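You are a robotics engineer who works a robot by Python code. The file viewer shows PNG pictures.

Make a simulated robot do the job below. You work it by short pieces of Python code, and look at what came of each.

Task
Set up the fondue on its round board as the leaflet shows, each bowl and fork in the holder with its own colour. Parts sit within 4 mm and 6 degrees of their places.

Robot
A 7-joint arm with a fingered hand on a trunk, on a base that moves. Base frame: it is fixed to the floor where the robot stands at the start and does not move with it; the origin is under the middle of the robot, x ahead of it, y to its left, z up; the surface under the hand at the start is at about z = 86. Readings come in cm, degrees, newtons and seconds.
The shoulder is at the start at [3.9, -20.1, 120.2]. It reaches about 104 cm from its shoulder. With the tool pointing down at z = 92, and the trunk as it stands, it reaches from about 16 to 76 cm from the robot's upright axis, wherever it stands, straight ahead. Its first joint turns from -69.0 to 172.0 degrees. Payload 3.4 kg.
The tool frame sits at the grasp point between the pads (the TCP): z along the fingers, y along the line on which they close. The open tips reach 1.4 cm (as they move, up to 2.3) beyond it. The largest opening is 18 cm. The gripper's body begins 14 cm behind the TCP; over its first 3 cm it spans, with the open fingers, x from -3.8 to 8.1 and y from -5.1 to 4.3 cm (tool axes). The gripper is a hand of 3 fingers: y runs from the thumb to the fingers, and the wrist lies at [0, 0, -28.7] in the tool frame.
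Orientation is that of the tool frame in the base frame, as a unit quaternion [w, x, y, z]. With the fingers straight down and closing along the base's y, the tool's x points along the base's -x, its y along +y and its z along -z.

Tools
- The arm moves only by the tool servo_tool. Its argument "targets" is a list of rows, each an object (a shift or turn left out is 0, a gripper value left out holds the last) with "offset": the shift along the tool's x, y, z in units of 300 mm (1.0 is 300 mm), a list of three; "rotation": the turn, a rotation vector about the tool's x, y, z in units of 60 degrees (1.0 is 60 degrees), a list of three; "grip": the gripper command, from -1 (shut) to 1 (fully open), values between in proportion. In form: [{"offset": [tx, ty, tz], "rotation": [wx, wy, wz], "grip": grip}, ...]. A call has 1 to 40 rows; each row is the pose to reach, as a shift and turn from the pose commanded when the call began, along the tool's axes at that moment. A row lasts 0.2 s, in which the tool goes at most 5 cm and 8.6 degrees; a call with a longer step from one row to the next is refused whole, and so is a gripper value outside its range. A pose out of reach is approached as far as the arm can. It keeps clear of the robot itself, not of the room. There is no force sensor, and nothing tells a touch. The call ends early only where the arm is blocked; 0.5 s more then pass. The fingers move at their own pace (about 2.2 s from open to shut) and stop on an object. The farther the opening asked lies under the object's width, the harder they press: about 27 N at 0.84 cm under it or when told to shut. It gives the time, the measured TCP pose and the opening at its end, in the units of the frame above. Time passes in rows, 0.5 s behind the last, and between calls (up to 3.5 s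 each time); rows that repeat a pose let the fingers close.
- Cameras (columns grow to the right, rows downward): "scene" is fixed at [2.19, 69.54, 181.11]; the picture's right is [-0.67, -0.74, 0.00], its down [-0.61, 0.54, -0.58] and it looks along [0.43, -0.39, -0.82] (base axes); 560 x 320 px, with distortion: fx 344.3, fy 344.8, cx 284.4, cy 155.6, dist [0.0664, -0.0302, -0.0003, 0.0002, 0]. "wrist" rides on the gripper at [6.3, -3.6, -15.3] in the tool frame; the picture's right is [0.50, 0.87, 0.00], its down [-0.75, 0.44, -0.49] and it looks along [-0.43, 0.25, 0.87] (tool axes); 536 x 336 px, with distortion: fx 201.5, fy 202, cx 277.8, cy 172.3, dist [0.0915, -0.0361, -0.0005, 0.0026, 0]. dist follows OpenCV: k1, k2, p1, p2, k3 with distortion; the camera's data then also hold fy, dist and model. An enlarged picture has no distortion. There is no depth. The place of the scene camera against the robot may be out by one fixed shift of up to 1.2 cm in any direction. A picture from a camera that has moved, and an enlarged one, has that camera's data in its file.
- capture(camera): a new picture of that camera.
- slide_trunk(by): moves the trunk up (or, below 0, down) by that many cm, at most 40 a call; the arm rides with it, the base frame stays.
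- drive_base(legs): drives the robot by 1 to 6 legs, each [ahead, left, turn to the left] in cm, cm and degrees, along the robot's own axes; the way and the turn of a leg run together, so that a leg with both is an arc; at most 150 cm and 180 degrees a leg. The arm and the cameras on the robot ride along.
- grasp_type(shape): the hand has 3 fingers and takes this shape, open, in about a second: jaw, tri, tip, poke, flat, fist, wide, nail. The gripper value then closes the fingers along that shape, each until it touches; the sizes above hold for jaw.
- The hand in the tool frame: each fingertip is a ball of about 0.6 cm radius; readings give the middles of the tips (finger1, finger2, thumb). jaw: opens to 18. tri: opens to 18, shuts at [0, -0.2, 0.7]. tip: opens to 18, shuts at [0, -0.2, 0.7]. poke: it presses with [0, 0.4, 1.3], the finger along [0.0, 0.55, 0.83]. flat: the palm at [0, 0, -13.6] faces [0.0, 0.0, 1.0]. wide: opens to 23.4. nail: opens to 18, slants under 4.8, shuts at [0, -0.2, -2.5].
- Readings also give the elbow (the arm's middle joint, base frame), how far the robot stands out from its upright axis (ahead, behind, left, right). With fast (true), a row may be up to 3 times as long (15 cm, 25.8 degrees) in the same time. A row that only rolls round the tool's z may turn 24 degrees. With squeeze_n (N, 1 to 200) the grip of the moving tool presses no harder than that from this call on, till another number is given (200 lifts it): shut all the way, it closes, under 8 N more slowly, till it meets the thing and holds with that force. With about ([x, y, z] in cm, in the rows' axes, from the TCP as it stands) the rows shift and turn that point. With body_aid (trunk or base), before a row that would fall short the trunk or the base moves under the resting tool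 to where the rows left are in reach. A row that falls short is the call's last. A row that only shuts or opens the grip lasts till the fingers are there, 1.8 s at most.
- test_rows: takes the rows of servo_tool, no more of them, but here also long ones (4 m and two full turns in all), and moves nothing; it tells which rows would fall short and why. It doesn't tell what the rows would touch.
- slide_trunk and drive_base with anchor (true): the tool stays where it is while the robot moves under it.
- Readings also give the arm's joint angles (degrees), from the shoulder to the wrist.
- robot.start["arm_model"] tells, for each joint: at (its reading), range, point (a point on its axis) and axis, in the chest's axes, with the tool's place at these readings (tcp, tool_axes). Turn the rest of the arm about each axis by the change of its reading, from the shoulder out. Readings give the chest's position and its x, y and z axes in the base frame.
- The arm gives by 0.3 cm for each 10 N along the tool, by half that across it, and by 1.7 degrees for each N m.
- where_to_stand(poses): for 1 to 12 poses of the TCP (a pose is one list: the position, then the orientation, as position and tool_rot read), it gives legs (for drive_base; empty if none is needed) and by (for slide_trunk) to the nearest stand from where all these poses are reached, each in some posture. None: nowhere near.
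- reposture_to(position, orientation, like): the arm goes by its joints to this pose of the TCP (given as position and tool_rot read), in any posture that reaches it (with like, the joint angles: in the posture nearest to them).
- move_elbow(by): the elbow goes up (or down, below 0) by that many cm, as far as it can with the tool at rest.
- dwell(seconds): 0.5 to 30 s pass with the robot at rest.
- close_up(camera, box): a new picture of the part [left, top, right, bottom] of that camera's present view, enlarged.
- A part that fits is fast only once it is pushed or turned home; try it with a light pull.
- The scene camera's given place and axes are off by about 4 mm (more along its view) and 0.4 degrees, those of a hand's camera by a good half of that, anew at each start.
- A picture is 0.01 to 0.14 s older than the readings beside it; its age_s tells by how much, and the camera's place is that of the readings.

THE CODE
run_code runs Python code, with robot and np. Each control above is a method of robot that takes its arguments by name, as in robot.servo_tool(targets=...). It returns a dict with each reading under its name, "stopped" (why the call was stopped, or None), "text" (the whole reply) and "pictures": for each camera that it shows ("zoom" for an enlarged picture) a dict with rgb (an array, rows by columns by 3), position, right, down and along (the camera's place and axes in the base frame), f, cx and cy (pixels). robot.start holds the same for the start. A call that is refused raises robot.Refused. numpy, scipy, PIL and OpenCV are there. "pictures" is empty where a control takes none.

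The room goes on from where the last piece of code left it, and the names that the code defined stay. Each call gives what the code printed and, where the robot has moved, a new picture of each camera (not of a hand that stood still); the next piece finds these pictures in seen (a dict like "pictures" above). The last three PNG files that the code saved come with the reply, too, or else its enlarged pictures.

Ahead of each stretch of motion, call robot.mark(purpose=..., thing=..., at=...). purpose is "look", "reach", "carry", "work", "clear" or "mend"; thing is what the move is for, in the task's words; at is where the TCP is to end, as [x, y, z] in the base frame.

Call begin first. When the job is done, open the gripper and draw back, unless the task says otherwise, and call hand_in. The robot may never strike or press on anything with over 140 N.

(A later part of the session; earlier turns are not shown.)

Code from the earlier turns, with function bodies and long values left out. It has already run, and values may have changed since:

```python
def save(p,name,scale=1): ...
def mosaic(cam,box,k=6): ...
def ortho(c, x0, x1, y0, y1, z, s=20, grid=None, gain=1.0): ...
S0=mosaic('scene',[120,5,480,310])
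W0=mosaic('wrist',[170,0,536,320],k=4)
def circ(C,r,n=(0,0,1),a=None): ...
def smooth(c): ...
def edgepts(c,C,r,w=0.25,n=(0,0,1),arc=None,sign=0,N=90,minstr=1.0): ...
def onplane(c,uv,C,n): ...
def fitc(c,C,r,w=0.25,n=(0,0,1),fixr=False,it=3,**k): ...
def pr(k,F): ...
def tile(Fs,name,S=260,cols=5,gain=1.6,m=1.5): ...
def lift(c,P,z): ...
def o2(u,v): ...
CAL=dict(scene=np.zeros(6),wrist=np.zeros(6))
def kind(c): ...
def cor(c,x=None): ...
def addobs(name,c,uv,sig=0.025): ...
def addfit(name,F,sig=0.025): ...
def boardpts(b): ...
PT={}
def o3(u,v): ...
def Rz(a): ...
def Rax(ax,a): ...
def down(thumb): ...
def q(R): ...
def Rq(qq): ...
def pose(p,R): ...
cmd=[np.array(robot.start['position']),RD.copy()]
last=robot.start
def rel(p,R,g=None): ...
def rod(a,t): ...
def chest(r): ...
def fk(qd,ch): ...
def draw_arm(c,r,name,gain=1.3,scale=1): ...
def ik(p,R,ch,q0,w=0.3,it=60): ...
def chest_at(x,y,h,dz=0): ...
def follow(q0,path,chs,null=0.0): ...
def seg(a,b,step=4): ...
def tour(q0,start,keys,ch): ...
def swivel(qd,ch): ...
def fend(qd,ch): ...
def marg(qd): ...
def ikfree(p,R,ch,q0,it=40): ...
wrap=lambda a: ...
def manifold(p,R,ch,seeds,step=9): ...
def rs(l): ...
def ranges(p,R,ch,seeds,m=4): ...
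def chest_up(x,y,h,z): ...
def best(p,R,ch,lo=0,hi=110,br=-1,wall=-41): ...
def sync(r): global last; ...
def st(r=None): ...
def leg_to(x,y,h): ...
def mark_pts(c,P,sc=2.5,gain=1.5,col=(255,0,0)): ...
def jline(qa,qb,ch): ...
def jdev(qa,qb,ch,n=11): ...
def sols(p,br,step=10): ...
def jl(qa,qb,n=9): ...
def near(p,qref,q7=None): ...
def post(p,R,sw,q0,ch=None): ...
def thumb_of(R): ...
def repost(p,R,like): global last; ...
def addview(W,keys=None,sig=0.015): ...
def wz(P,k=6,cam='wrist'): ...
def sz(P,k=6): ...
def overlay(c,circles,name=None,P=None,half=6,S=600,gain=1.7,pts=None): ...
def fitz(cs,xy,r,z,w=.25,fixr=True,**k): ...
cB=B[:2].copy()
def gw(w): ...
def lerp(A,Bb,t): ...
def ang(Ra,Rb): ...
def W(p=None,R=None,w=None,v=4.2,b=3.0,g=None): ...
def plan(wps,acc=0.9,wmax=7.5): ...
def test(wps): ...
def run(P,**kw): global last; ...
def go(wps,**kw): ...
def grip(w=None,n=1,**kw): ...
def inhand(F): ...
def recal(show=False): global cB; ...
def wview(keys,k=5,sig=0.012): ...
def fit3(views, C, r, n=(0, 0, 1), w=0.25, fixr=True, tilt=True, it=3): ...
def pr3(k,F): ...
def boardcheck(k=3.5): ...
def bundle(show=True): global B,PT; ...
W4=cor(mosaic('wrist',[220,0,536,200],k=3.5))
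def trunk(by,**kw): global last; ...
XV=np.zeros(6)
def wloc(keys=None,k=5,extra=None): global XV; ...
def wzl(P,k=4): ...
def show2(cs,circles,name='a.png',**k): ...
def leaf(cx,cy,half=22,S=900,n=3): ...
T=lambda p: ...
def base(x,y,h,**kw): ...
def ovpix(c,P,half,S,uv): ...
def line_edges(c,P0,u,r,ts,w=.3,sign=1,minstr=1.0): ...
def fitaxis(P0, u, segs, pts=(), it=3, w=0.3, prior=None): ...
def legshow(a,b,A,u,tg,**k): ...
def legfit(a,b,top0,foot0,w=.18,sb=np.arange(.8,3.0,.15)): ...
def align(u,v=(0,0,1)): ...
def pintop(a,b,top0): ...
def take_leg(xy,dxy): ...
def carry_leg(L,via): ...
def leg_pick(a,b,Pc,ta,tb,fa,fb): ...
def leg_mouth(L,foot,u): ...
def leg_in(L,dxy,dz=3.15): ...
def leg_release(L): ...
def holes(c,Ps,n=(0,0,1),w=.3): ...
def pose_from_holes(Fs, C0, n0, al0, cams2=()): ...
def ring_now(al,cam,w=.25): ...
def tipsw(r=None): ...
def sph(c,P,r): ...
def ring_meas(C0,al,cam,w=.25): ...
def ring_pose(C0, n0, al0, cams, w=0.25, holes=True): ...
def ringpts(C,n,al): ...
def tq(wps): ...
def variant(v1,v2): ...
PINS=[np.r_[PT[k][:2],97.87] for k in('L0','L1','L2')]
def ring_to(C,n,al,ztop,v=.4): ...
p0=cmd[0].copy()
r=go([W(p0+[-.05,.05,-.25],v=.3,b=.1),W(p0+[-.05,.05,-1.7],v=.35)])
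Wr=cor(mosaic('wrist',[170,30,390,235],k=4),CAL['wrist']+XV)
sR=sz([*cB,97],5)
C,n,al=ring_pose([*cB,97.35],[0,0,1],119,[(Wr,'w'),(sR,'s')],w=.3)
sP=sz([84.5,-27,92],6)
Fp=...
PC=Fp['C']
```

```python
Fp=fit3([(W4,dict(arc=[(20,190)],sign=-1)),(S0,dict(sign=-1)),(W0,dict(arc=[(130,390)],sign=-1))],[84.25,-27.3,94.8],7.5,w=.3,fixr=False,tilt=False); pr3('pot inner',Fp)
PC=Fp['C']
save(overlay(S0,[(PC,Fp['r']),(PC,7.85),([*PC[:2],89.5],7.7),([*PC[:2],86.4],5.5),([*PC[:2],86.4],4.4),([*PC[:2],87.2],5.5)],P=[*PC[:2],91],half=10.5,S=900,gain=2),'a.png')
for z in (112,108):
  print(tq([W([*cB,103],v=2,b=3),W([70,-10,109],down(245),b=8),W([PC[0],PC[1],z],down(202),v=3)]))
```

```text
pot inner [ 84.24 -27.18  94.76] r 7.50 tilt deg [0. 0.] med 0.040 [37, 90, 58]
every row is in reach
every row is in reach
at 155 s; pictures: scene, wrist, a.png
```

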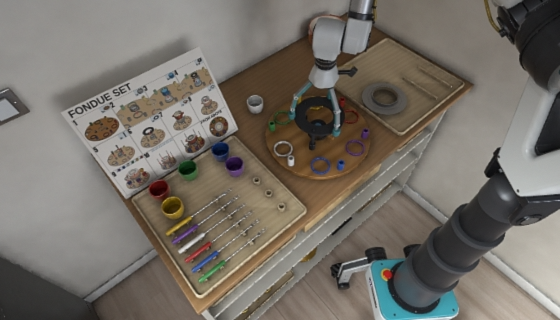

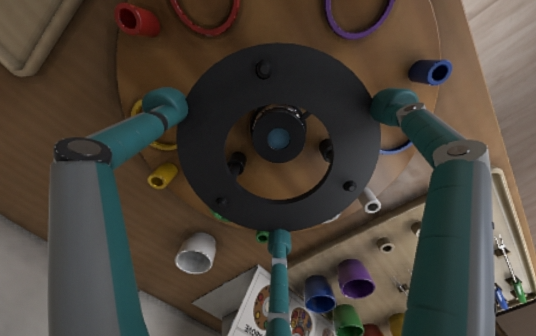

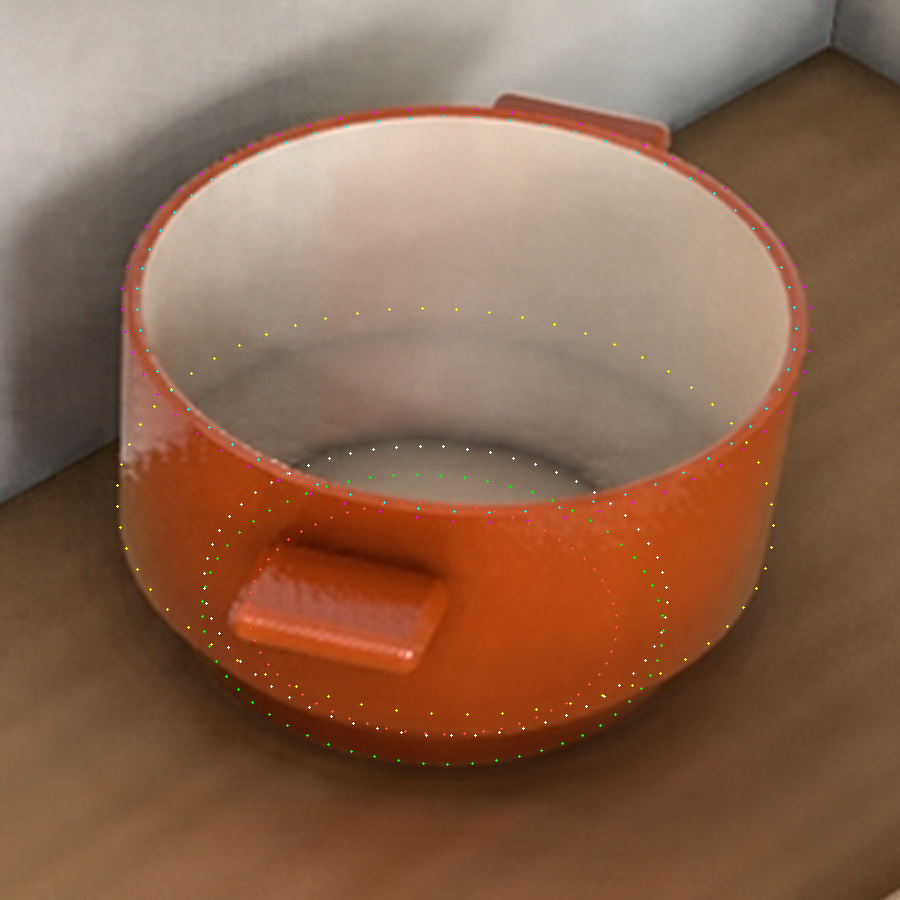

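```python
robot.mark(purpose='clear',thing='stand ring',at=[51,11.3,103])
r=grip(17.4)
wps=[W(cmd[0]+[0,0,5.5],v=2,b=3),W([70,-10,109],down(245),b=8),W([PC[0],PC[1],111],down(202),17.0,v=3)]
assert 'every row' in test(wps)
robot.mark(purpose='reach',thing='pot',at=[float(PC[0]),float(PC[1]),92.4])
r=go(wps)
sR=sz([*cB,97],5); C,n,al=ring_pose([*cB,97.35],[0,0,1],119,[(sR,'s')],w=.2); save(mark_pts(sR,ringpts(C,n,al),2,2.4),'b.png')
```

```text
t 156.2 stop None p [51.19 11.16 97.06] open 17.41 q [-43 131 -14 131  68 -24  10] elbow [ 49.  -5. 159.] base [-2.81, 8.59, 53.0]
   err [-0.01  0.03  0.01] rot err [ 0.08 -0.09  0.07] swivel 151 trunk 0.5
   tips [[7.95, 4.73, 0.73], [-8.01, 4.71, 0.67], [-0.04, -9.31, 0.66]]
21 rows: every row is in reach
t 161.0 stop None p [ 84.8  -27.09 110.65] open 17.09 q [-39 100  10  40 118 -77 -18] elbow [ 48. -20. 147.] base [-2.81, 8.59, 53.0]
   err [ 0.56  0.09 -0.35] rot err [ 0.16  0.03 -0.08] swivel 134 trunk 0.5
ring [50.8  11.65 97.8 ] tilt [0.04 0.01] dir 118.89 med 0.020 | in hand [ 48.59 -17.09  12.98] [0.15 0.07]
at 161 s; pictures: scene, wrist, b.png
```

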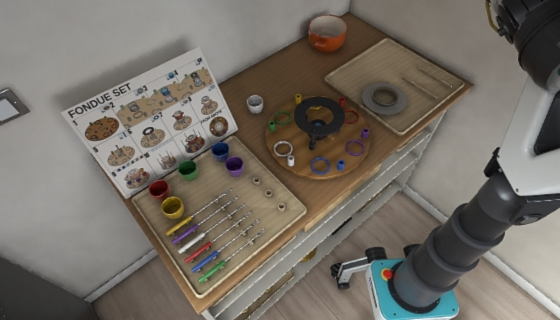

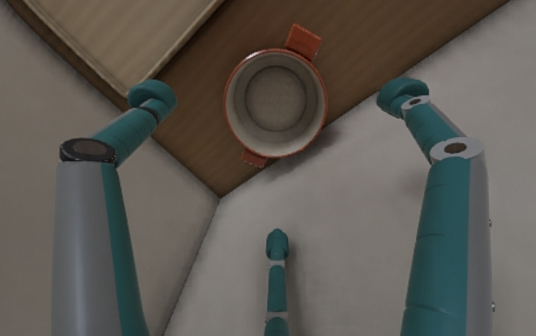

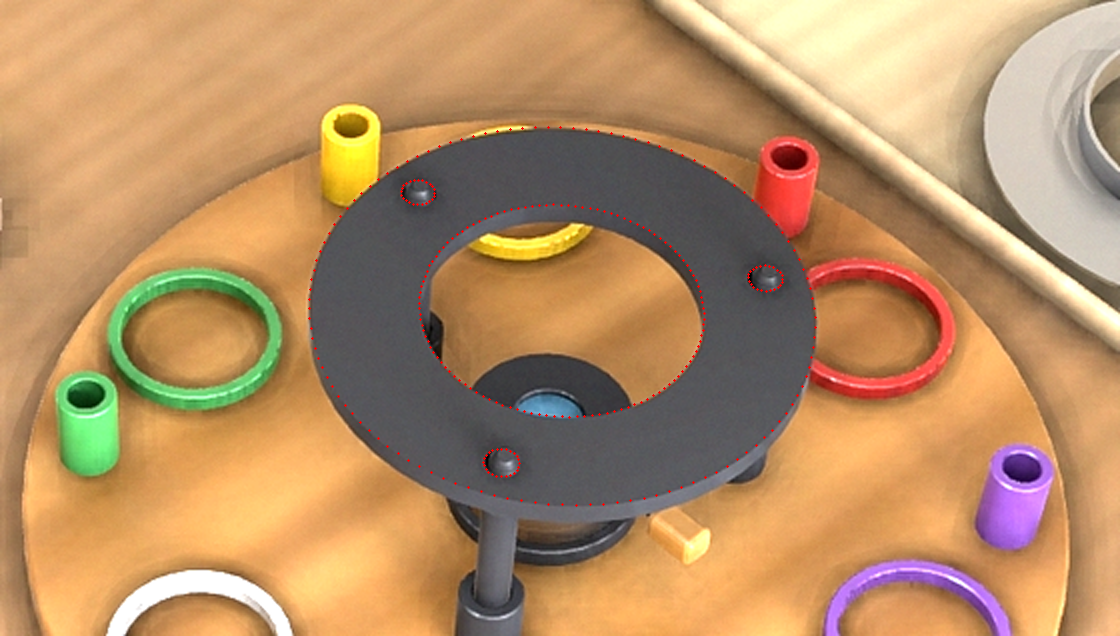

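```python
r=robot.capture(camera='wrist'); a=wz(PC,2.3); print(a['p0'])
F=fitc(a,PC,7.5,.4,sign=-1); pr('pot',F); print(inhand(F))
save(ortho(a,72,97,-40,-14,93.3,s=30,grid=2,gain=1.6),'a.png')
qn=np.array(last['joint angles']); print('forearm end',fend(qn,chest(last)))
e=cmd[0]+[0,0,-13]; r=trunk(-13); cmd[1]=down(202)
a=wz(PC,1.6); F=fitc(a,PC,7.5,.5,sign=-1); pr('pot',F); print(inhand(F))
```

```text
[ 79.14 -22.84 126.12]
pot [ 84.4  -27.29  94.76] r 7.41 rms 0.011 n 90
[-0.08 -0.45 15.89]
forearm end [ 84.18 -20.62 139.77]
   expected [ 84.24 -27.18  98.  ]
t 163.0 stop None p [ 84.69 -27.31  97.9 ] open 17.09 q [-38  94  24  43 102 -82 -15] elbow [ 48. -21. 131.] base [-2.81, 8.6, 53.0]
pot [ 84.39 -27.16  94.76] r 7.37 rms 0.011 n 90
[ 0.24 -0.22  3.15]
at 163 s; pictures: scene, wrist, a.png
```

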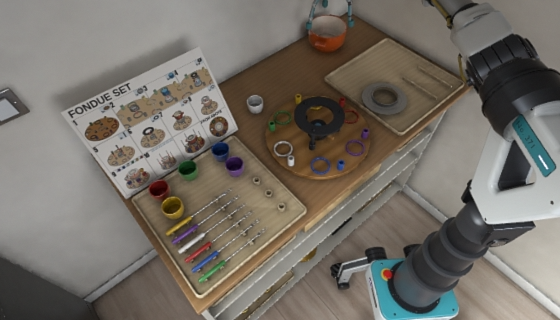

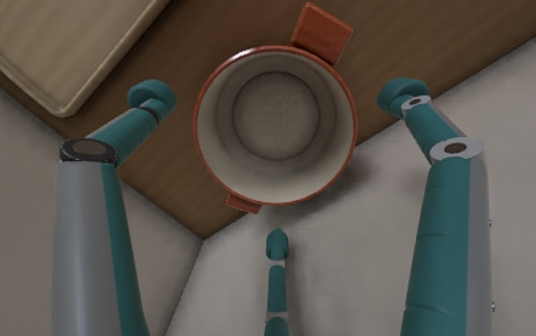

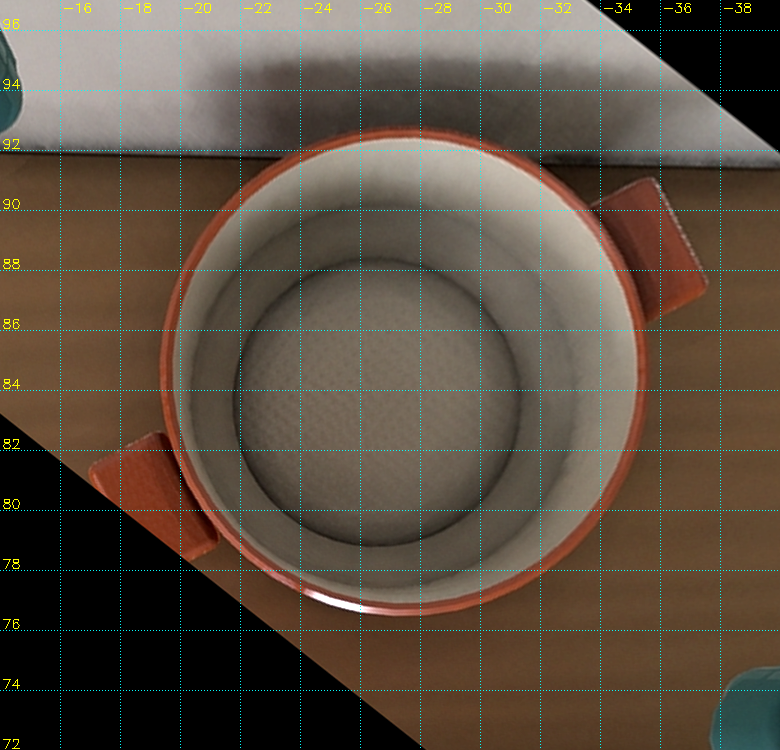

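```python
wps=[W(cmd[0]+[-.3,.12,-1.5],v=.9,b=.7),W(np.r_[cmd[0][:2]+[-.3,.12],92.3],v=1.1)]
assert 'every row' in test(wps)
r=go(wps)
a=wz(PC,1.3); F=fitc(a,[84.4,-27.2,94.7],7.42,.5,sign=-1); pr('pot',F); print(inhand(F))
if F['n']>60 and np.linalg.norm(inhand(F)[:2])<.55:
    r=grip(squeeze_n=20)
    a=wz(PC,1.3); F=fit3([(a,dict(sign=-1)),(sz(PC,6),dict(sign=-1))],F['C'],7.42,w=.4); pr3('pot',F); print(inhand(F))
```

```text
7 rows: every row is in reach
t 165.0 stop None p [ 84.49 -27.2   92.27] open 17.09 q [-61  98  26  39 122 -72 -20] elbow [ 49. -19. 131.] base [-2.81, 8.6, 53.0]
   err [ 0.1  -0.01 -0.03] rot err [0.13 0.19 0.02] swivel 141 trunk 13.5
pot [ 84.42 -27.32  94.7 ] r 7.43 rms 0.010 n 90
[-0.07 -0.11 -2.43]
t 166.5 stop None p [ 84.53 -27.28  92.17] open 14.92 q [-60  98  26  39 121 -72 -19] elbow [ 49. -19. 131.] base [-2.81, 8.6, 53.0]
   err [ 0.14 -0.09 -0.13] rot err [ 0.16  0.03 -0.08] swivel 140 trunk 13.5
   tips [[6.8, 3.99, 0.77], [-6.81, 4.02, 0.82], [0.0, -8.06, 0.83]]
pot [ 84.34 -27.26  94.75] r 7.42 tilt deg [-0.26  0.43] med 0.026 [90, 83]
[ 0.09 -0.17 -2.58]
at 167 s; pictures: scene, wrist, 665_zoom.png, 668_zoom.png, 669_zoom.png
```

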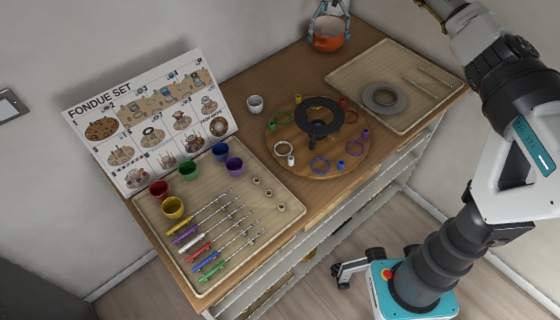

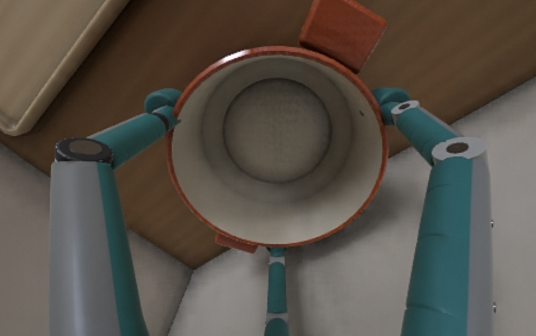

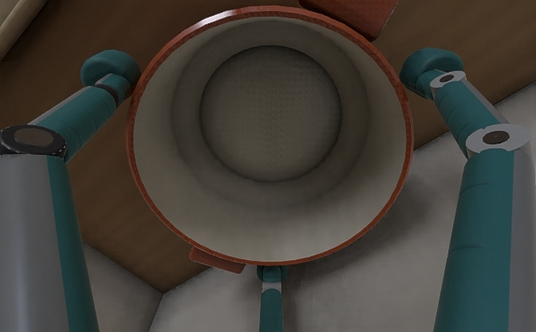

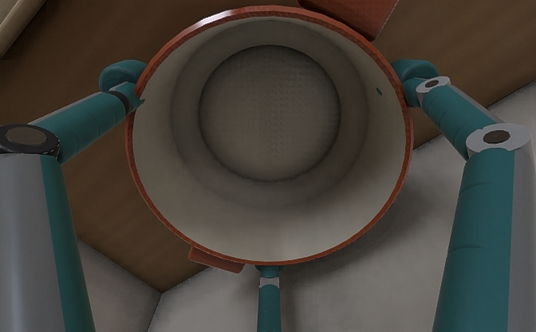

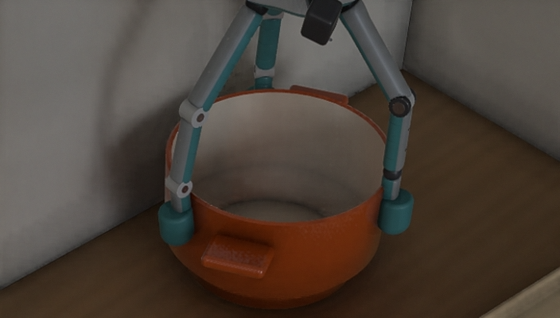

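```python
robot.mark(purpose='carry',thing='pot',at=[float(cB[0]),float(cB[1]),103.25])
e=cmd[0]+[0,0,13]; r=trunk(13); cmd[0]=(cmd[0]+e)/2; cmd[1]=down(202); print(r['fingertips'])
P=np.array(last['position'])+[-.15,0,2.55]
a=wz(P,1.3); F=fit3([(a,dict(sign=-1))],P,7.42,w=.4); pr3('pot',F); print(inhand(F))
wps=[W([68,-9,106.5],down(188),v=3.0,b=8),W([*cB,106.5],down(173.9),v=3.0,b=1.2),W([*cB,104.6],v=.8)]
print(tq(wps))
```

```text
expected [ 84.39 -27.19 105.3 ]
t 168.9 stop None p [ 84.46 -27.19 104.91] open 14.79 q [-57  96  28  42 114 -74 -16] elbow [ 48. -21. 143.] base [-2.81, 8.59, 53.0]
[[6.7, 4.12, 0.76], [-6.77, 4.11, 0.82], [0.01, -7.75, 0.8]]
pot [ 84.57 -27.13 107.39] r 7.42 tilt deg [0.79 0.1 ] med 0.007 [90]
[ 0.03  0.11 -2.48]
every row is in reach
at 169 s; pictures: scene, wrist, 673_zoom.png
```

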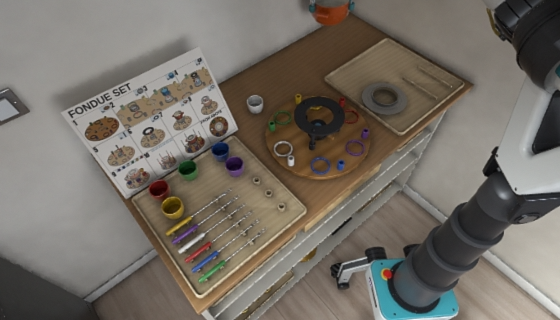

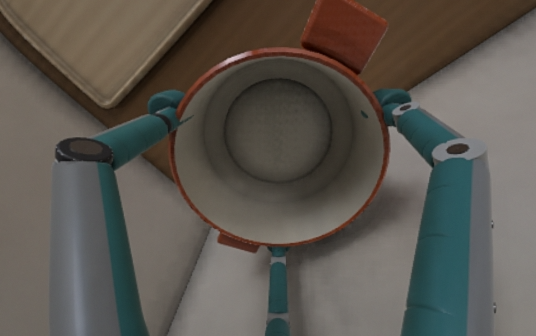

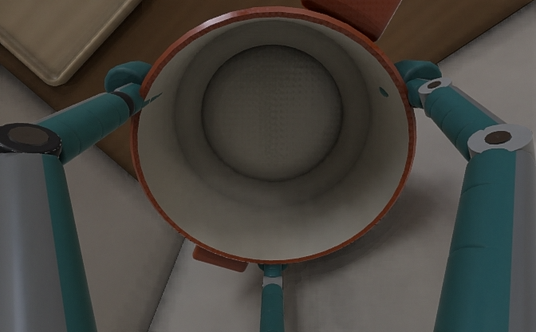

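```python
r=go(wps); print(r['fingertips'])
wloc(); P=np.array(last['position'])+[0,0,2.48]
a=wzl(P,1.3); b=sz(P-[0,0,3],4.5); F=fit3([(a,dict(sign=-1)),(b,dict(sign=-1))],P,7.42,w=.4); pr3('pot',F); print(inhand(F))
def potpts(C,n,al):
    Rr=align(np.array([0,0,1.]),n)@Rz(al); hs=np.array([[s*x,y,-1.45] for s in(1,-1) for x in(8.3,9.3,10.3) for y in(-2.1,2.1)])
    return np.vstack([circ(C,7.42,n),circ(C-8.35*n,5.5,n),C+hs@Rr.T])
save(mark_pts(b,np.vstack([potpts(F['C'],F['nn'],89),circ([*cB,97.39],8.12)]),2.2,1.8),'a.png')
save(ortho(a,39,63,-1,24,F['C'][2]-1.45,s=30,grid=2,gain=1.6),'b.png')
```

```text
t 174.5 stop None p [ 50.62  11.68 104.64] open 14.72 q [-41  88  23 137  75 -79 106] elbow [ 46. -24. 141.] base [-2.81, 8.59, 53.0]
   err [-0.36  0.35  0.04] rot err [ 0.08 -0.09 -0.06] swivel 95 trunk 0.5
[[6.85, 4.3, 0.79], [-6.82, 4.27, 0.72], [-0.02, -7.72, 0.8]]
wloc ['gS', 'bS'] shift(base) [-0.01 -0.04  0.03] turn [ 0.01 -0.01  0.03] res 0.003
pot [ 50.86  11.71 106.88] r 7.42 tilt deg [0.15 0.8 ] med 0.021 [90, 80]
[ 0.06  0.24 -2.24]
at 175 s; pictures: scene, wrist, a.png, b.png
```

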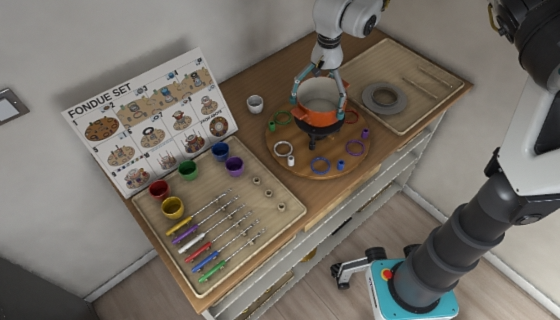

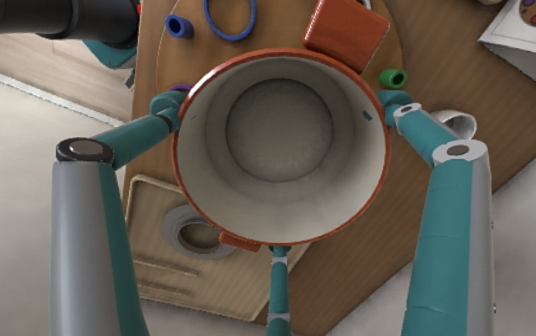

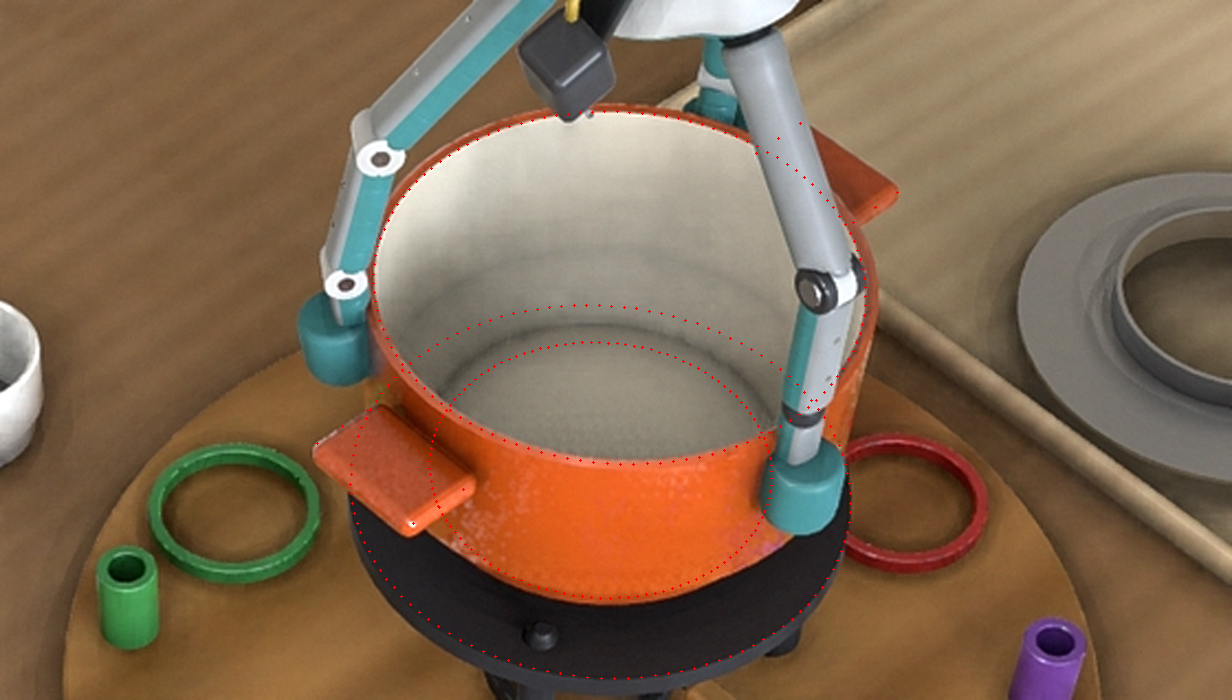

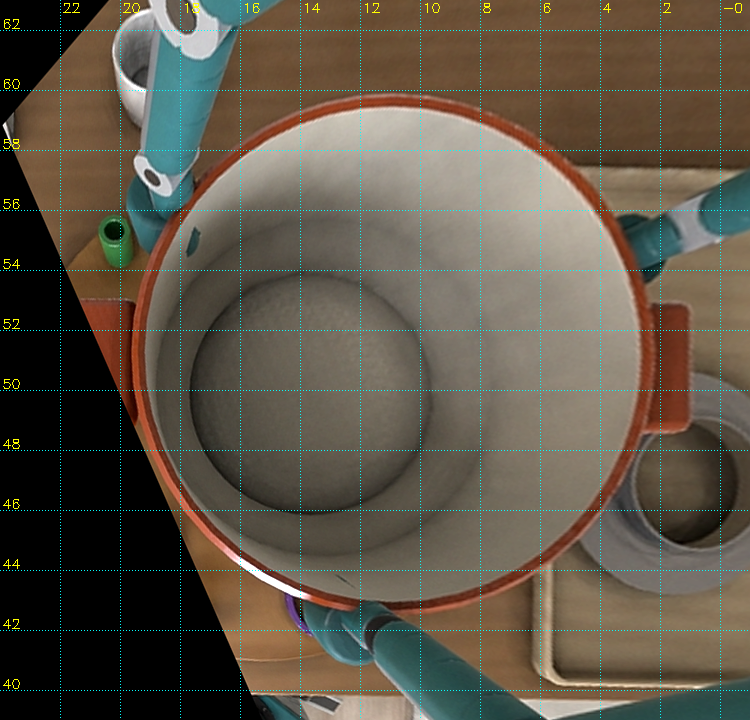

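```python
foot=F['C']-8.35*F['nn']; Rc=Rz(-.5)@align(F['nn']); tg=np.array([cB[0]+.02,cB[1]+.01,97.9]); p1=tg+Rc@(cmd[0]-foot)
r=go([W(p1,Rc@cmd[1],v=.4,b=.2),W(p1-[0,0,.65],v=.3)]); print(r['fingertips'])
wloc(); P=np.array([*cB,105.75])
a=wzl(P,1.3); b=sz(P-[0,0,3],4.5); F=fit3([(a,dict(sign=-1)),(b,dict(sign=-1))],P,7.42,w=.4); pr3('pot',F); print(inhand(F))
save(mark_pts(b,np.vstack([potpts(F['C'],F['nn'],89),circ([*cB,97.39],8.12)]),2.2,1.8),'a.png')
```

```text
t 176.1 stop None p [ 50.69  11.25 103.56] open 14.73 q [-41  86  22 137  72 -79 106] elbow [ 46. -24. 140.] base [-2.81, 8.6, 53.0]
   err [-0.44  0.26  0.24] rot err [-0.   -0.21 -0.05] swivel 94 trunk 0.5
[[6.85, 4.3, 0.79], [-6.82, 4.27, 0.72], [-0.03, -7.65, 0.78]]
wloc ['gS', 'bS'] shift(base) [-0.03 -0.11  0.  ] turn [ 0.03 -0.    0.06] res 0.005
pot [ 50.93  11.28 105.82] r 7.42 tilt deg [-0.17 -0.07] med 0.022 [90, 82]
[ 0.09  0.25 -2.26]
at 176 s; pictures: scene, wrist, a.png
```

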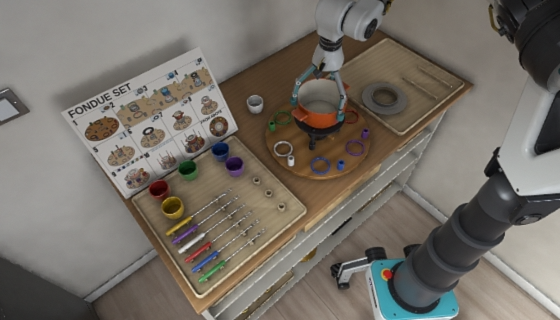

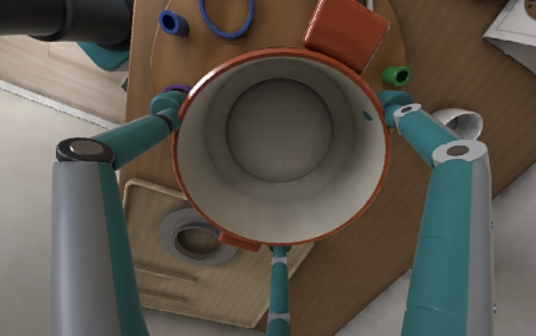

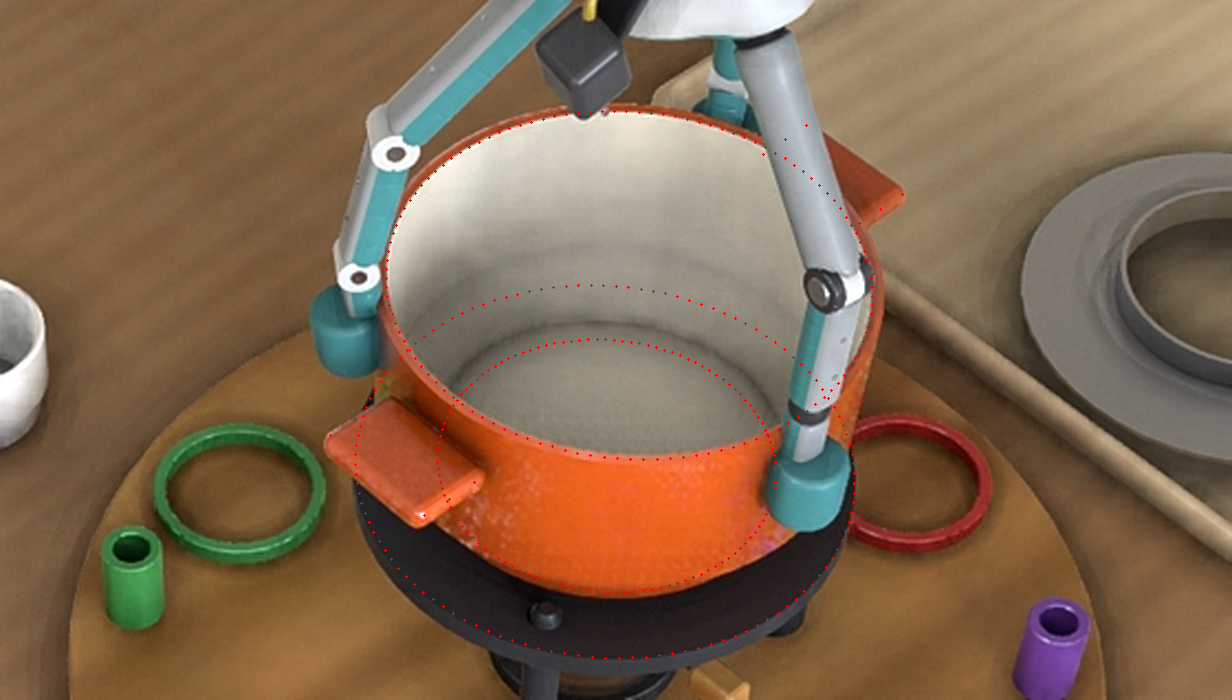

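```python
GC=PT['collar'].copy(); sG=sz(GC,6); Wg=W0
Fc=fit3([(S0,dict(sign=-1)),(W0,dict(sign=-1,arc=[(-100,90)]))],GC,4.72,w=.15,fixr=False,tilt=False); pr3('collar',Fc)
Fp=fit3([(S0,dict(sign=0)),(W0,dict(arc=[(-130,110)]))],[*GC[:2],88.3],8.0,w=.4,fixr=False,tilt=True); pr3('plate',Fp)
save(np.hstack([overlay(c,[(Fc['C'],Fc['r']),(Fp['C'],Fp['r'],Fp['nn']),([*GC[:2],88.4],4.72),([*GC[:2],88.2],4.5)],half=9.5,S=700,gain=2.2) for c in(S0,W0)]),'a.png')
save(leaf(200,100,13),'b.png')
```

```text
collar [ 46.05 -18.42  89.77] r 4.69 tilt deg [0. 0.] med 0.017 [90, 40]
plate [ 46.02 -18.42  88.32] r 8.11 tilt deg [-0.34  0.14] med 0.020 [90, 60]
at 176 s; pictures: a.png, b.png
```

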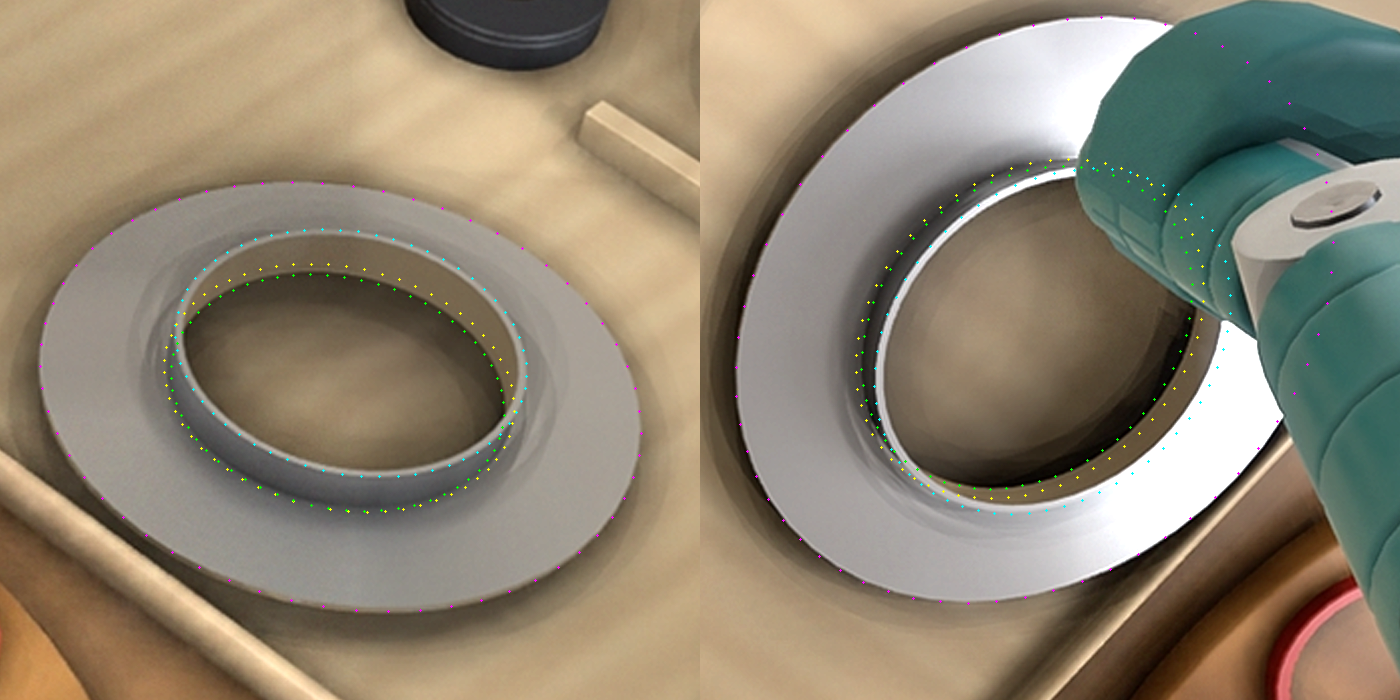

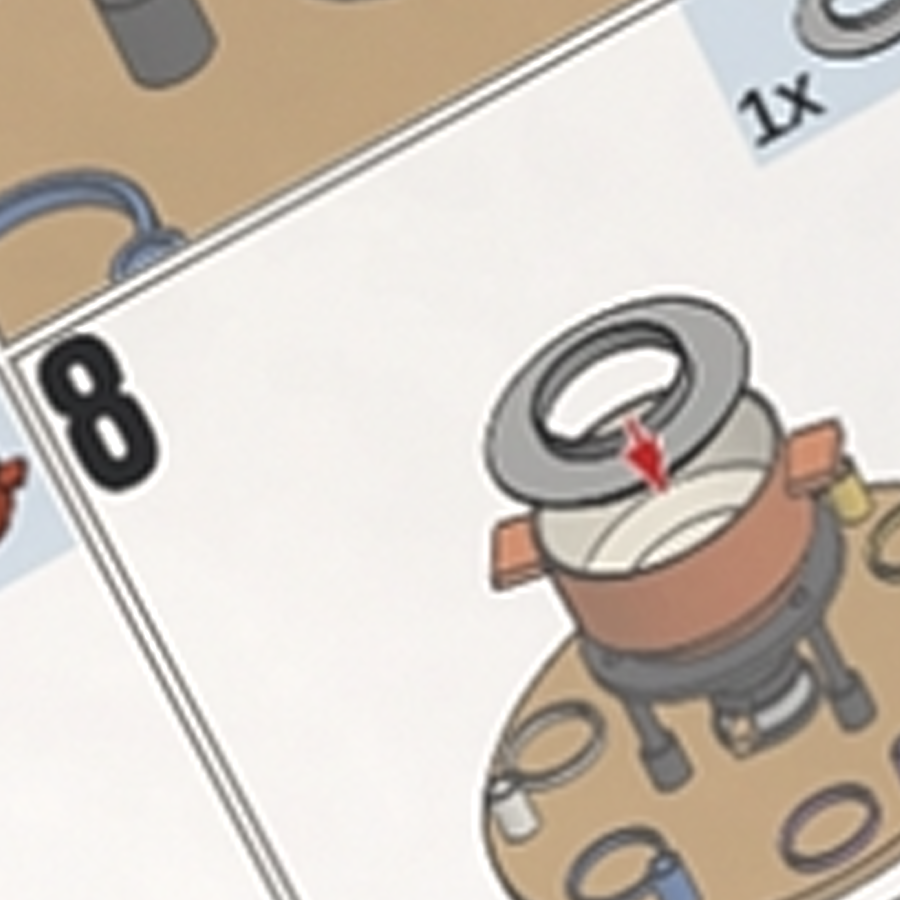

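```python
GC=np.array([46.05,-18.42,89.77])
wps=[W(cmd[0]+[0,-.1,5.8],v=1.8,b=2),W([55,-10,108.5],down(195),w=12.5,b=5),W([GC[0]+1,GC[1],97],down(210),w=11,v=3,b=3),W([GC[0],GC[1],92.3],v=1.2)]
t=tq(wps); print(t)
if 'every row' in t:
    robot.mark(purpose='clear',thing='pot',at=[51,11.3,109])
    r=grip(17.3); wps[0]['g']=gw(17.3)
    robot.mark(purpose='reach',thing='splash guard',at=[46.05,-18.42,89.45])
    r=go(wps)
    a=wz(GC,2.2); F=fitc(a,GC,4.69,.3,sign=-1); pr('collar',F); print(inhand(F))
    b=sz([*cB,103],4.5); F2=fitc(b,[*cB,105.8],7.42,.3,sign=-1); pr('pot',F2); save(mark_pts(b,potpts(F2['C'],np.array([0,0,1.]),89),2,1.8),'a.png')
```

```text
every row is in reach
t 177.5 stop None p [ 50.68  11.26 103.59] open 17.44 q [-41  86  22 137  73 -79 106] elbow [ 46. -25. 140.] base [-2.81, 8.59, 53.0]
   err [-0.45  0.27  0.27] rot err [-0.08 -0.12 -0.05] swivel 95 trunk 0.5
   tips [[8.03, 4.69, 0.79], [-7.98, 4.77, 0.75], [0.01, -9.19, 0.86]]
t 182.6 stop None p [ 45.72 -18.05  92.45] open 11.01 q [-54  24  46 132  48 -93  11] elbow [ 12. -34. 121.] base [-2.81, 8.6, 53.0]
   err [-0.33  0.37  0.15] rot err [ 0.3  -0.17 -0.26] swivel 68 trunk 0.5
collar [ 46.04 -18.28  89.77] r 4.68 rms 0.014 n 85
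[-0.36  0.16  2.68]
pot [ 50.77  11.57 105.8 ] r 7.45 rms 0.029 n 74
at 183 s; pictures: scene, wrist, a.png
```

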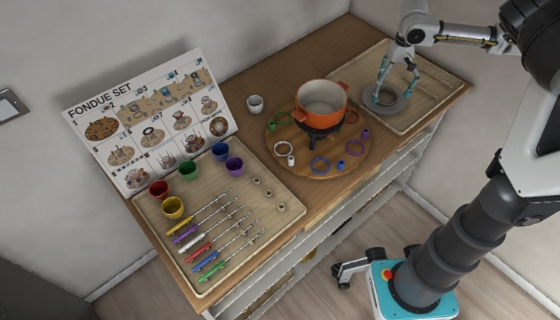

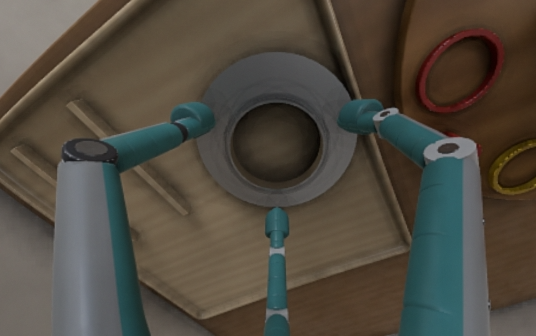

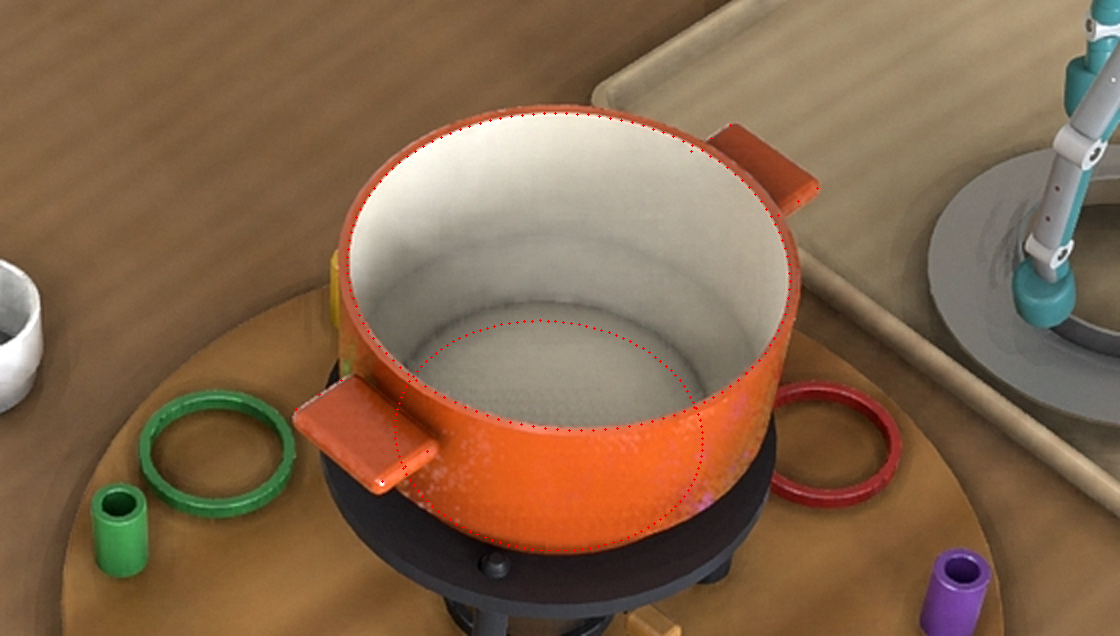

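```python
cmd[0]=cmd[0]+[-.38,.25,.2]
p0=cmd[0].copy(); r=go([W(p0+[.32,-.23,-1],v=.7,b=.5),W(p0+[.32,-.23,-3.0],v=.7)])
a=wz(GC,2.2); F=fit3([(a,dict(sign=-1))],GC,4.69,w=.3,tilt=False); pr3('collar',F); h=inhand(F); print(h)
if np.linalg.norm(h[:2])<.45 and h[2]<-.1:
    r=grip(squeeze_n=9)
    a=wz(GC,2.2); F=fit3([(a,dict(sign=-1))],F['C'],4.69,w=.3); pr3('collar',F); print(inhand(F))
    robot.mark(purpose='carry',thing='splash guard',at=[float(cB[0]),float(cB[1]),106.8])
    r=go([W(cmd[0]+[0.3,-.2,3.5],v=.9)]); print(r['fingertips'])
    a=wz(F['C']+[0,0,3.5],2.2); F=fit3([(a,dict(sign=-1))],F['C']+[.3,-.2,3.5],4.69,w=.4); pr3('collar',F); print(inhand(F))
```

```text
t 183.9 stop None p [ 45.98 -18.45  89.44] open 11.01 q [-53  24  42 128  46 -90   9] elbow [ 12. -33. 121.] base [-2.81, 8.6, 53.0]
   err [-0.01 -0.05 -0.06] rot err [ 0.3  -0.17 -0.26] swivel 68 trunk 0.5
collar [ 46.01 -18.31  89.71] r 4.69 tilt deg [0. 0.] med 0.007 [90]
[ 0.11  0.1  -0.27]
t 185.5 stop None p [ 46.04 -18.47  89.46] open 8.73 q [-53  24  42 128  46 -90   9] elbow [ 12. -33. 121.] base [-2.81, 8.6, 53.0]
   err [ 0.05 -0.07 -0.04] rot err [ 0.34 -0.33 -0.26] swivel 68 trunk 0.5
   tips [[4.47, 2.71, 0.71], [-4.42, 2.58, 0.69], [-0.02, -4.88, 0.66]]
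collar [ 46.14 -18.24  89.69] r 4.69 tilt deg [-0.3   0.03] med 0.005 [87]
[ 0.15  0.2  -0.22]
t 187.0 stop None p [ 46.02 -18.65  93.01] open 8.76 q [-55  24  47 132  49 -94  10] elbow [ 12. -34. 122.] base [-2.81, 8.6, 53.0]
   err [-0.27 -0.05  0.01] rot err [ 0.24 -0.27 -0.41] swivel 68 trunk 0.5
[[4.47, 2.71, 0.71], [-4.42, 2.58, 0.69], [-0.02, -4.88, 0.66]]
collar [ 46.23 -18.49  93.1 ] r 4.69 tilt deg [-0.6   0.23] med 0.010 [88]
[ 0.04  0.27 -0.09]
at 187 s; pictures: scene, wrist, 717_zoom.png, 720_zoom.png, 723_zoom.png
```

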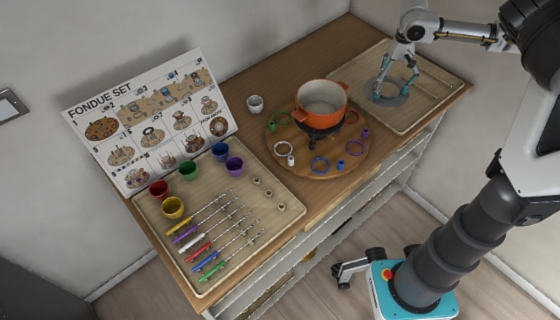

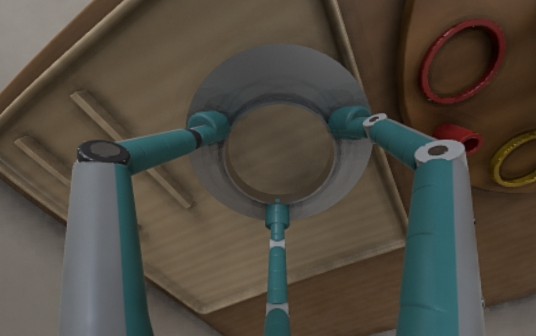

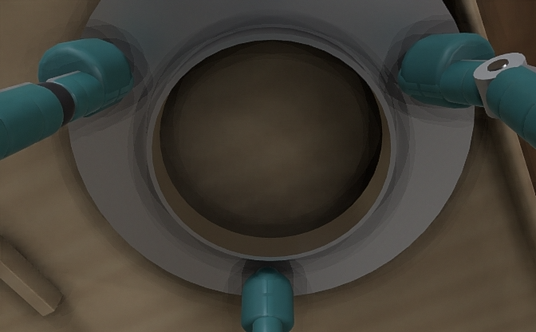

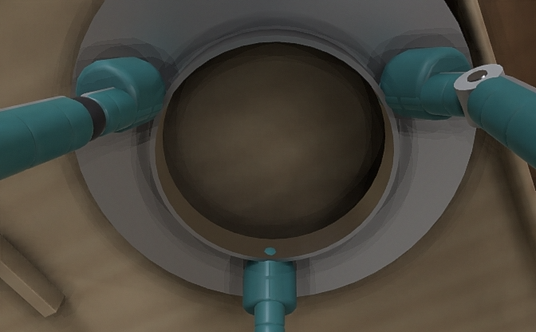

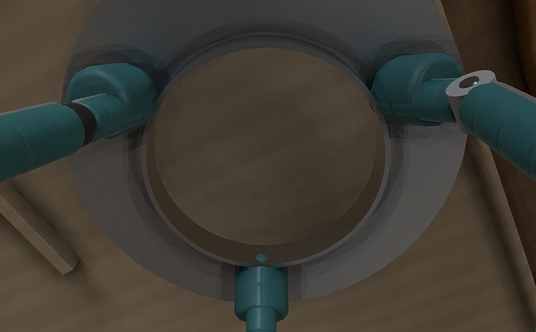

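```python
p0=np.array(last['position']); r=go([W(cmd[0]+[2.2,0,3.5],v=.6)],squeeze_n=13); print(r['fingertips'])
C0=F['C']+np.array(last['position'])-p0; a=wz(C0,2.2); F=fit3([(a,dict(sign=-1))],C0,4.69,w=.4); pr3('collar',F); print(inhand(F))
wps=[W([55,-17,107],down(200),v=3.5,b=3),W([55,-5,110.3],down(190),b=4),W([*cB,110.3],down(175),b=1.2),W([*cB,108.9],v=.8)]
print(tq(wps),len(plan(wps)))
```

```text
t 189.1 stop None p [ 48.35 -18.59  96.41] open 8.71 q [-54  28  52 132  54 -98  12] elbow [ 15. -35. 122.] base [-2.81, 8.6, 53.0]
   err [-0.14  0.01 -0.09] rot err [ 0.24 -0.27 -0.41] swivel 66 trunk 0.5
[[4.49, 2.58, 0.64], [-4.31, 2.58, 0.73], [-0.02, -4.88, 0.66]]
collar [ 48.69 -18.46  96.75] r 4.69 tilt deg [ 2.56 -0.59] med 0.013 [88]
[-0.06  0.36 -0.34]
every row is in reach 18
at 189 s; pictures: scene, wrist, 727_zoom.png
```

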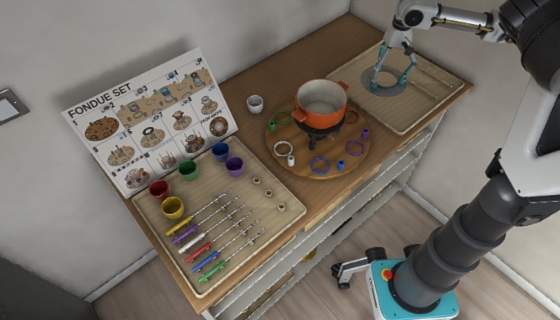

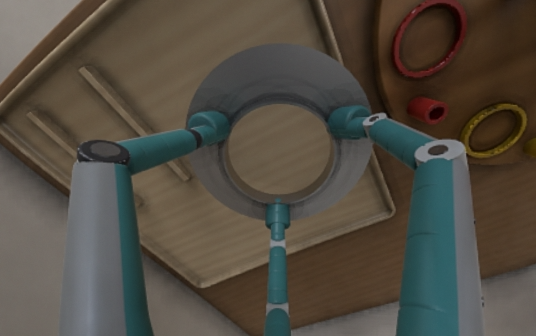

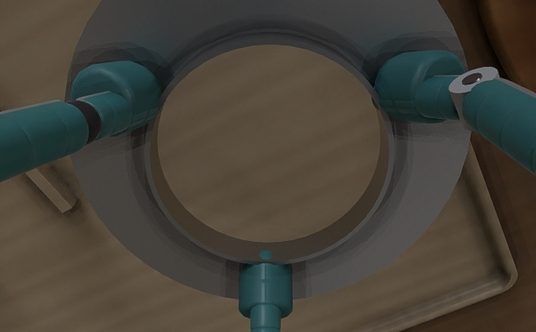

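```python
r=go(wps); print(r['fingertips'])
wloc(); P=np.array(last['position'])+[.2,.1,.2]
a=wzl(P,1.6); b=sz(P-[0,0,3],4.5)
F=fit3([(a,dict(sign=-1)),(b,dict(sign=-1))],P,4.69,w=.4,tilt=False); pr3('collar',F); print(inhand(F))
Fg=fit3([(a,{}),(b,dict(arc='far'))],F['C']-[0,0,1.4],8.1,w=.4); pr3('plate',Fg)
save(mark_pts(b,np.vstack([circ(F['C'],4.69),circ(Fg['C'],8.1,Fg['nn']),circ([*cB,105.5],7.82)]),2.2,1.8),'a.png'); save(mark_pts(a,np.vstack([circ(F['C'],4.69),circ(Fg['C'],8.1,Fg['nn'])]),1.8,1.8),'b.png')
```

```text
t 194.0 stop None p [ 50.92  11.39 109.04] open 8.69 q [-40  85  32 138  81 -88 103] elbow [ 45. -25. 140.] base [-2.81, 8.6, 53.0]
   err [-0.06  0.06  0.14] rot err [ 0.07 -0.25 -0.11] swivel 89 trunk 0.5
[[4.52, 2.7, 0.71], [-4.31, 2.58, 0.73], [-0.02, -4.88, 0.66]]
wloc ['gS', 'bS'] shift(base) [-0.05 -0.05 -0.05] turn [0.01 0.01 0.05] res 0.003
collar [ 50.96  11.4  109.36] r 4.69 tilt deg [0. 0.] med 0.020 [85, 75]
[ 0.01  0.04 -0.32]
plate [ 50.98  11.34 107.83] r 8.10 tilt deg [-0.03  0.4 ] med 0.017 [77, 44]
at 194 s; pictures: scene, wrist, a.png, b.png
```

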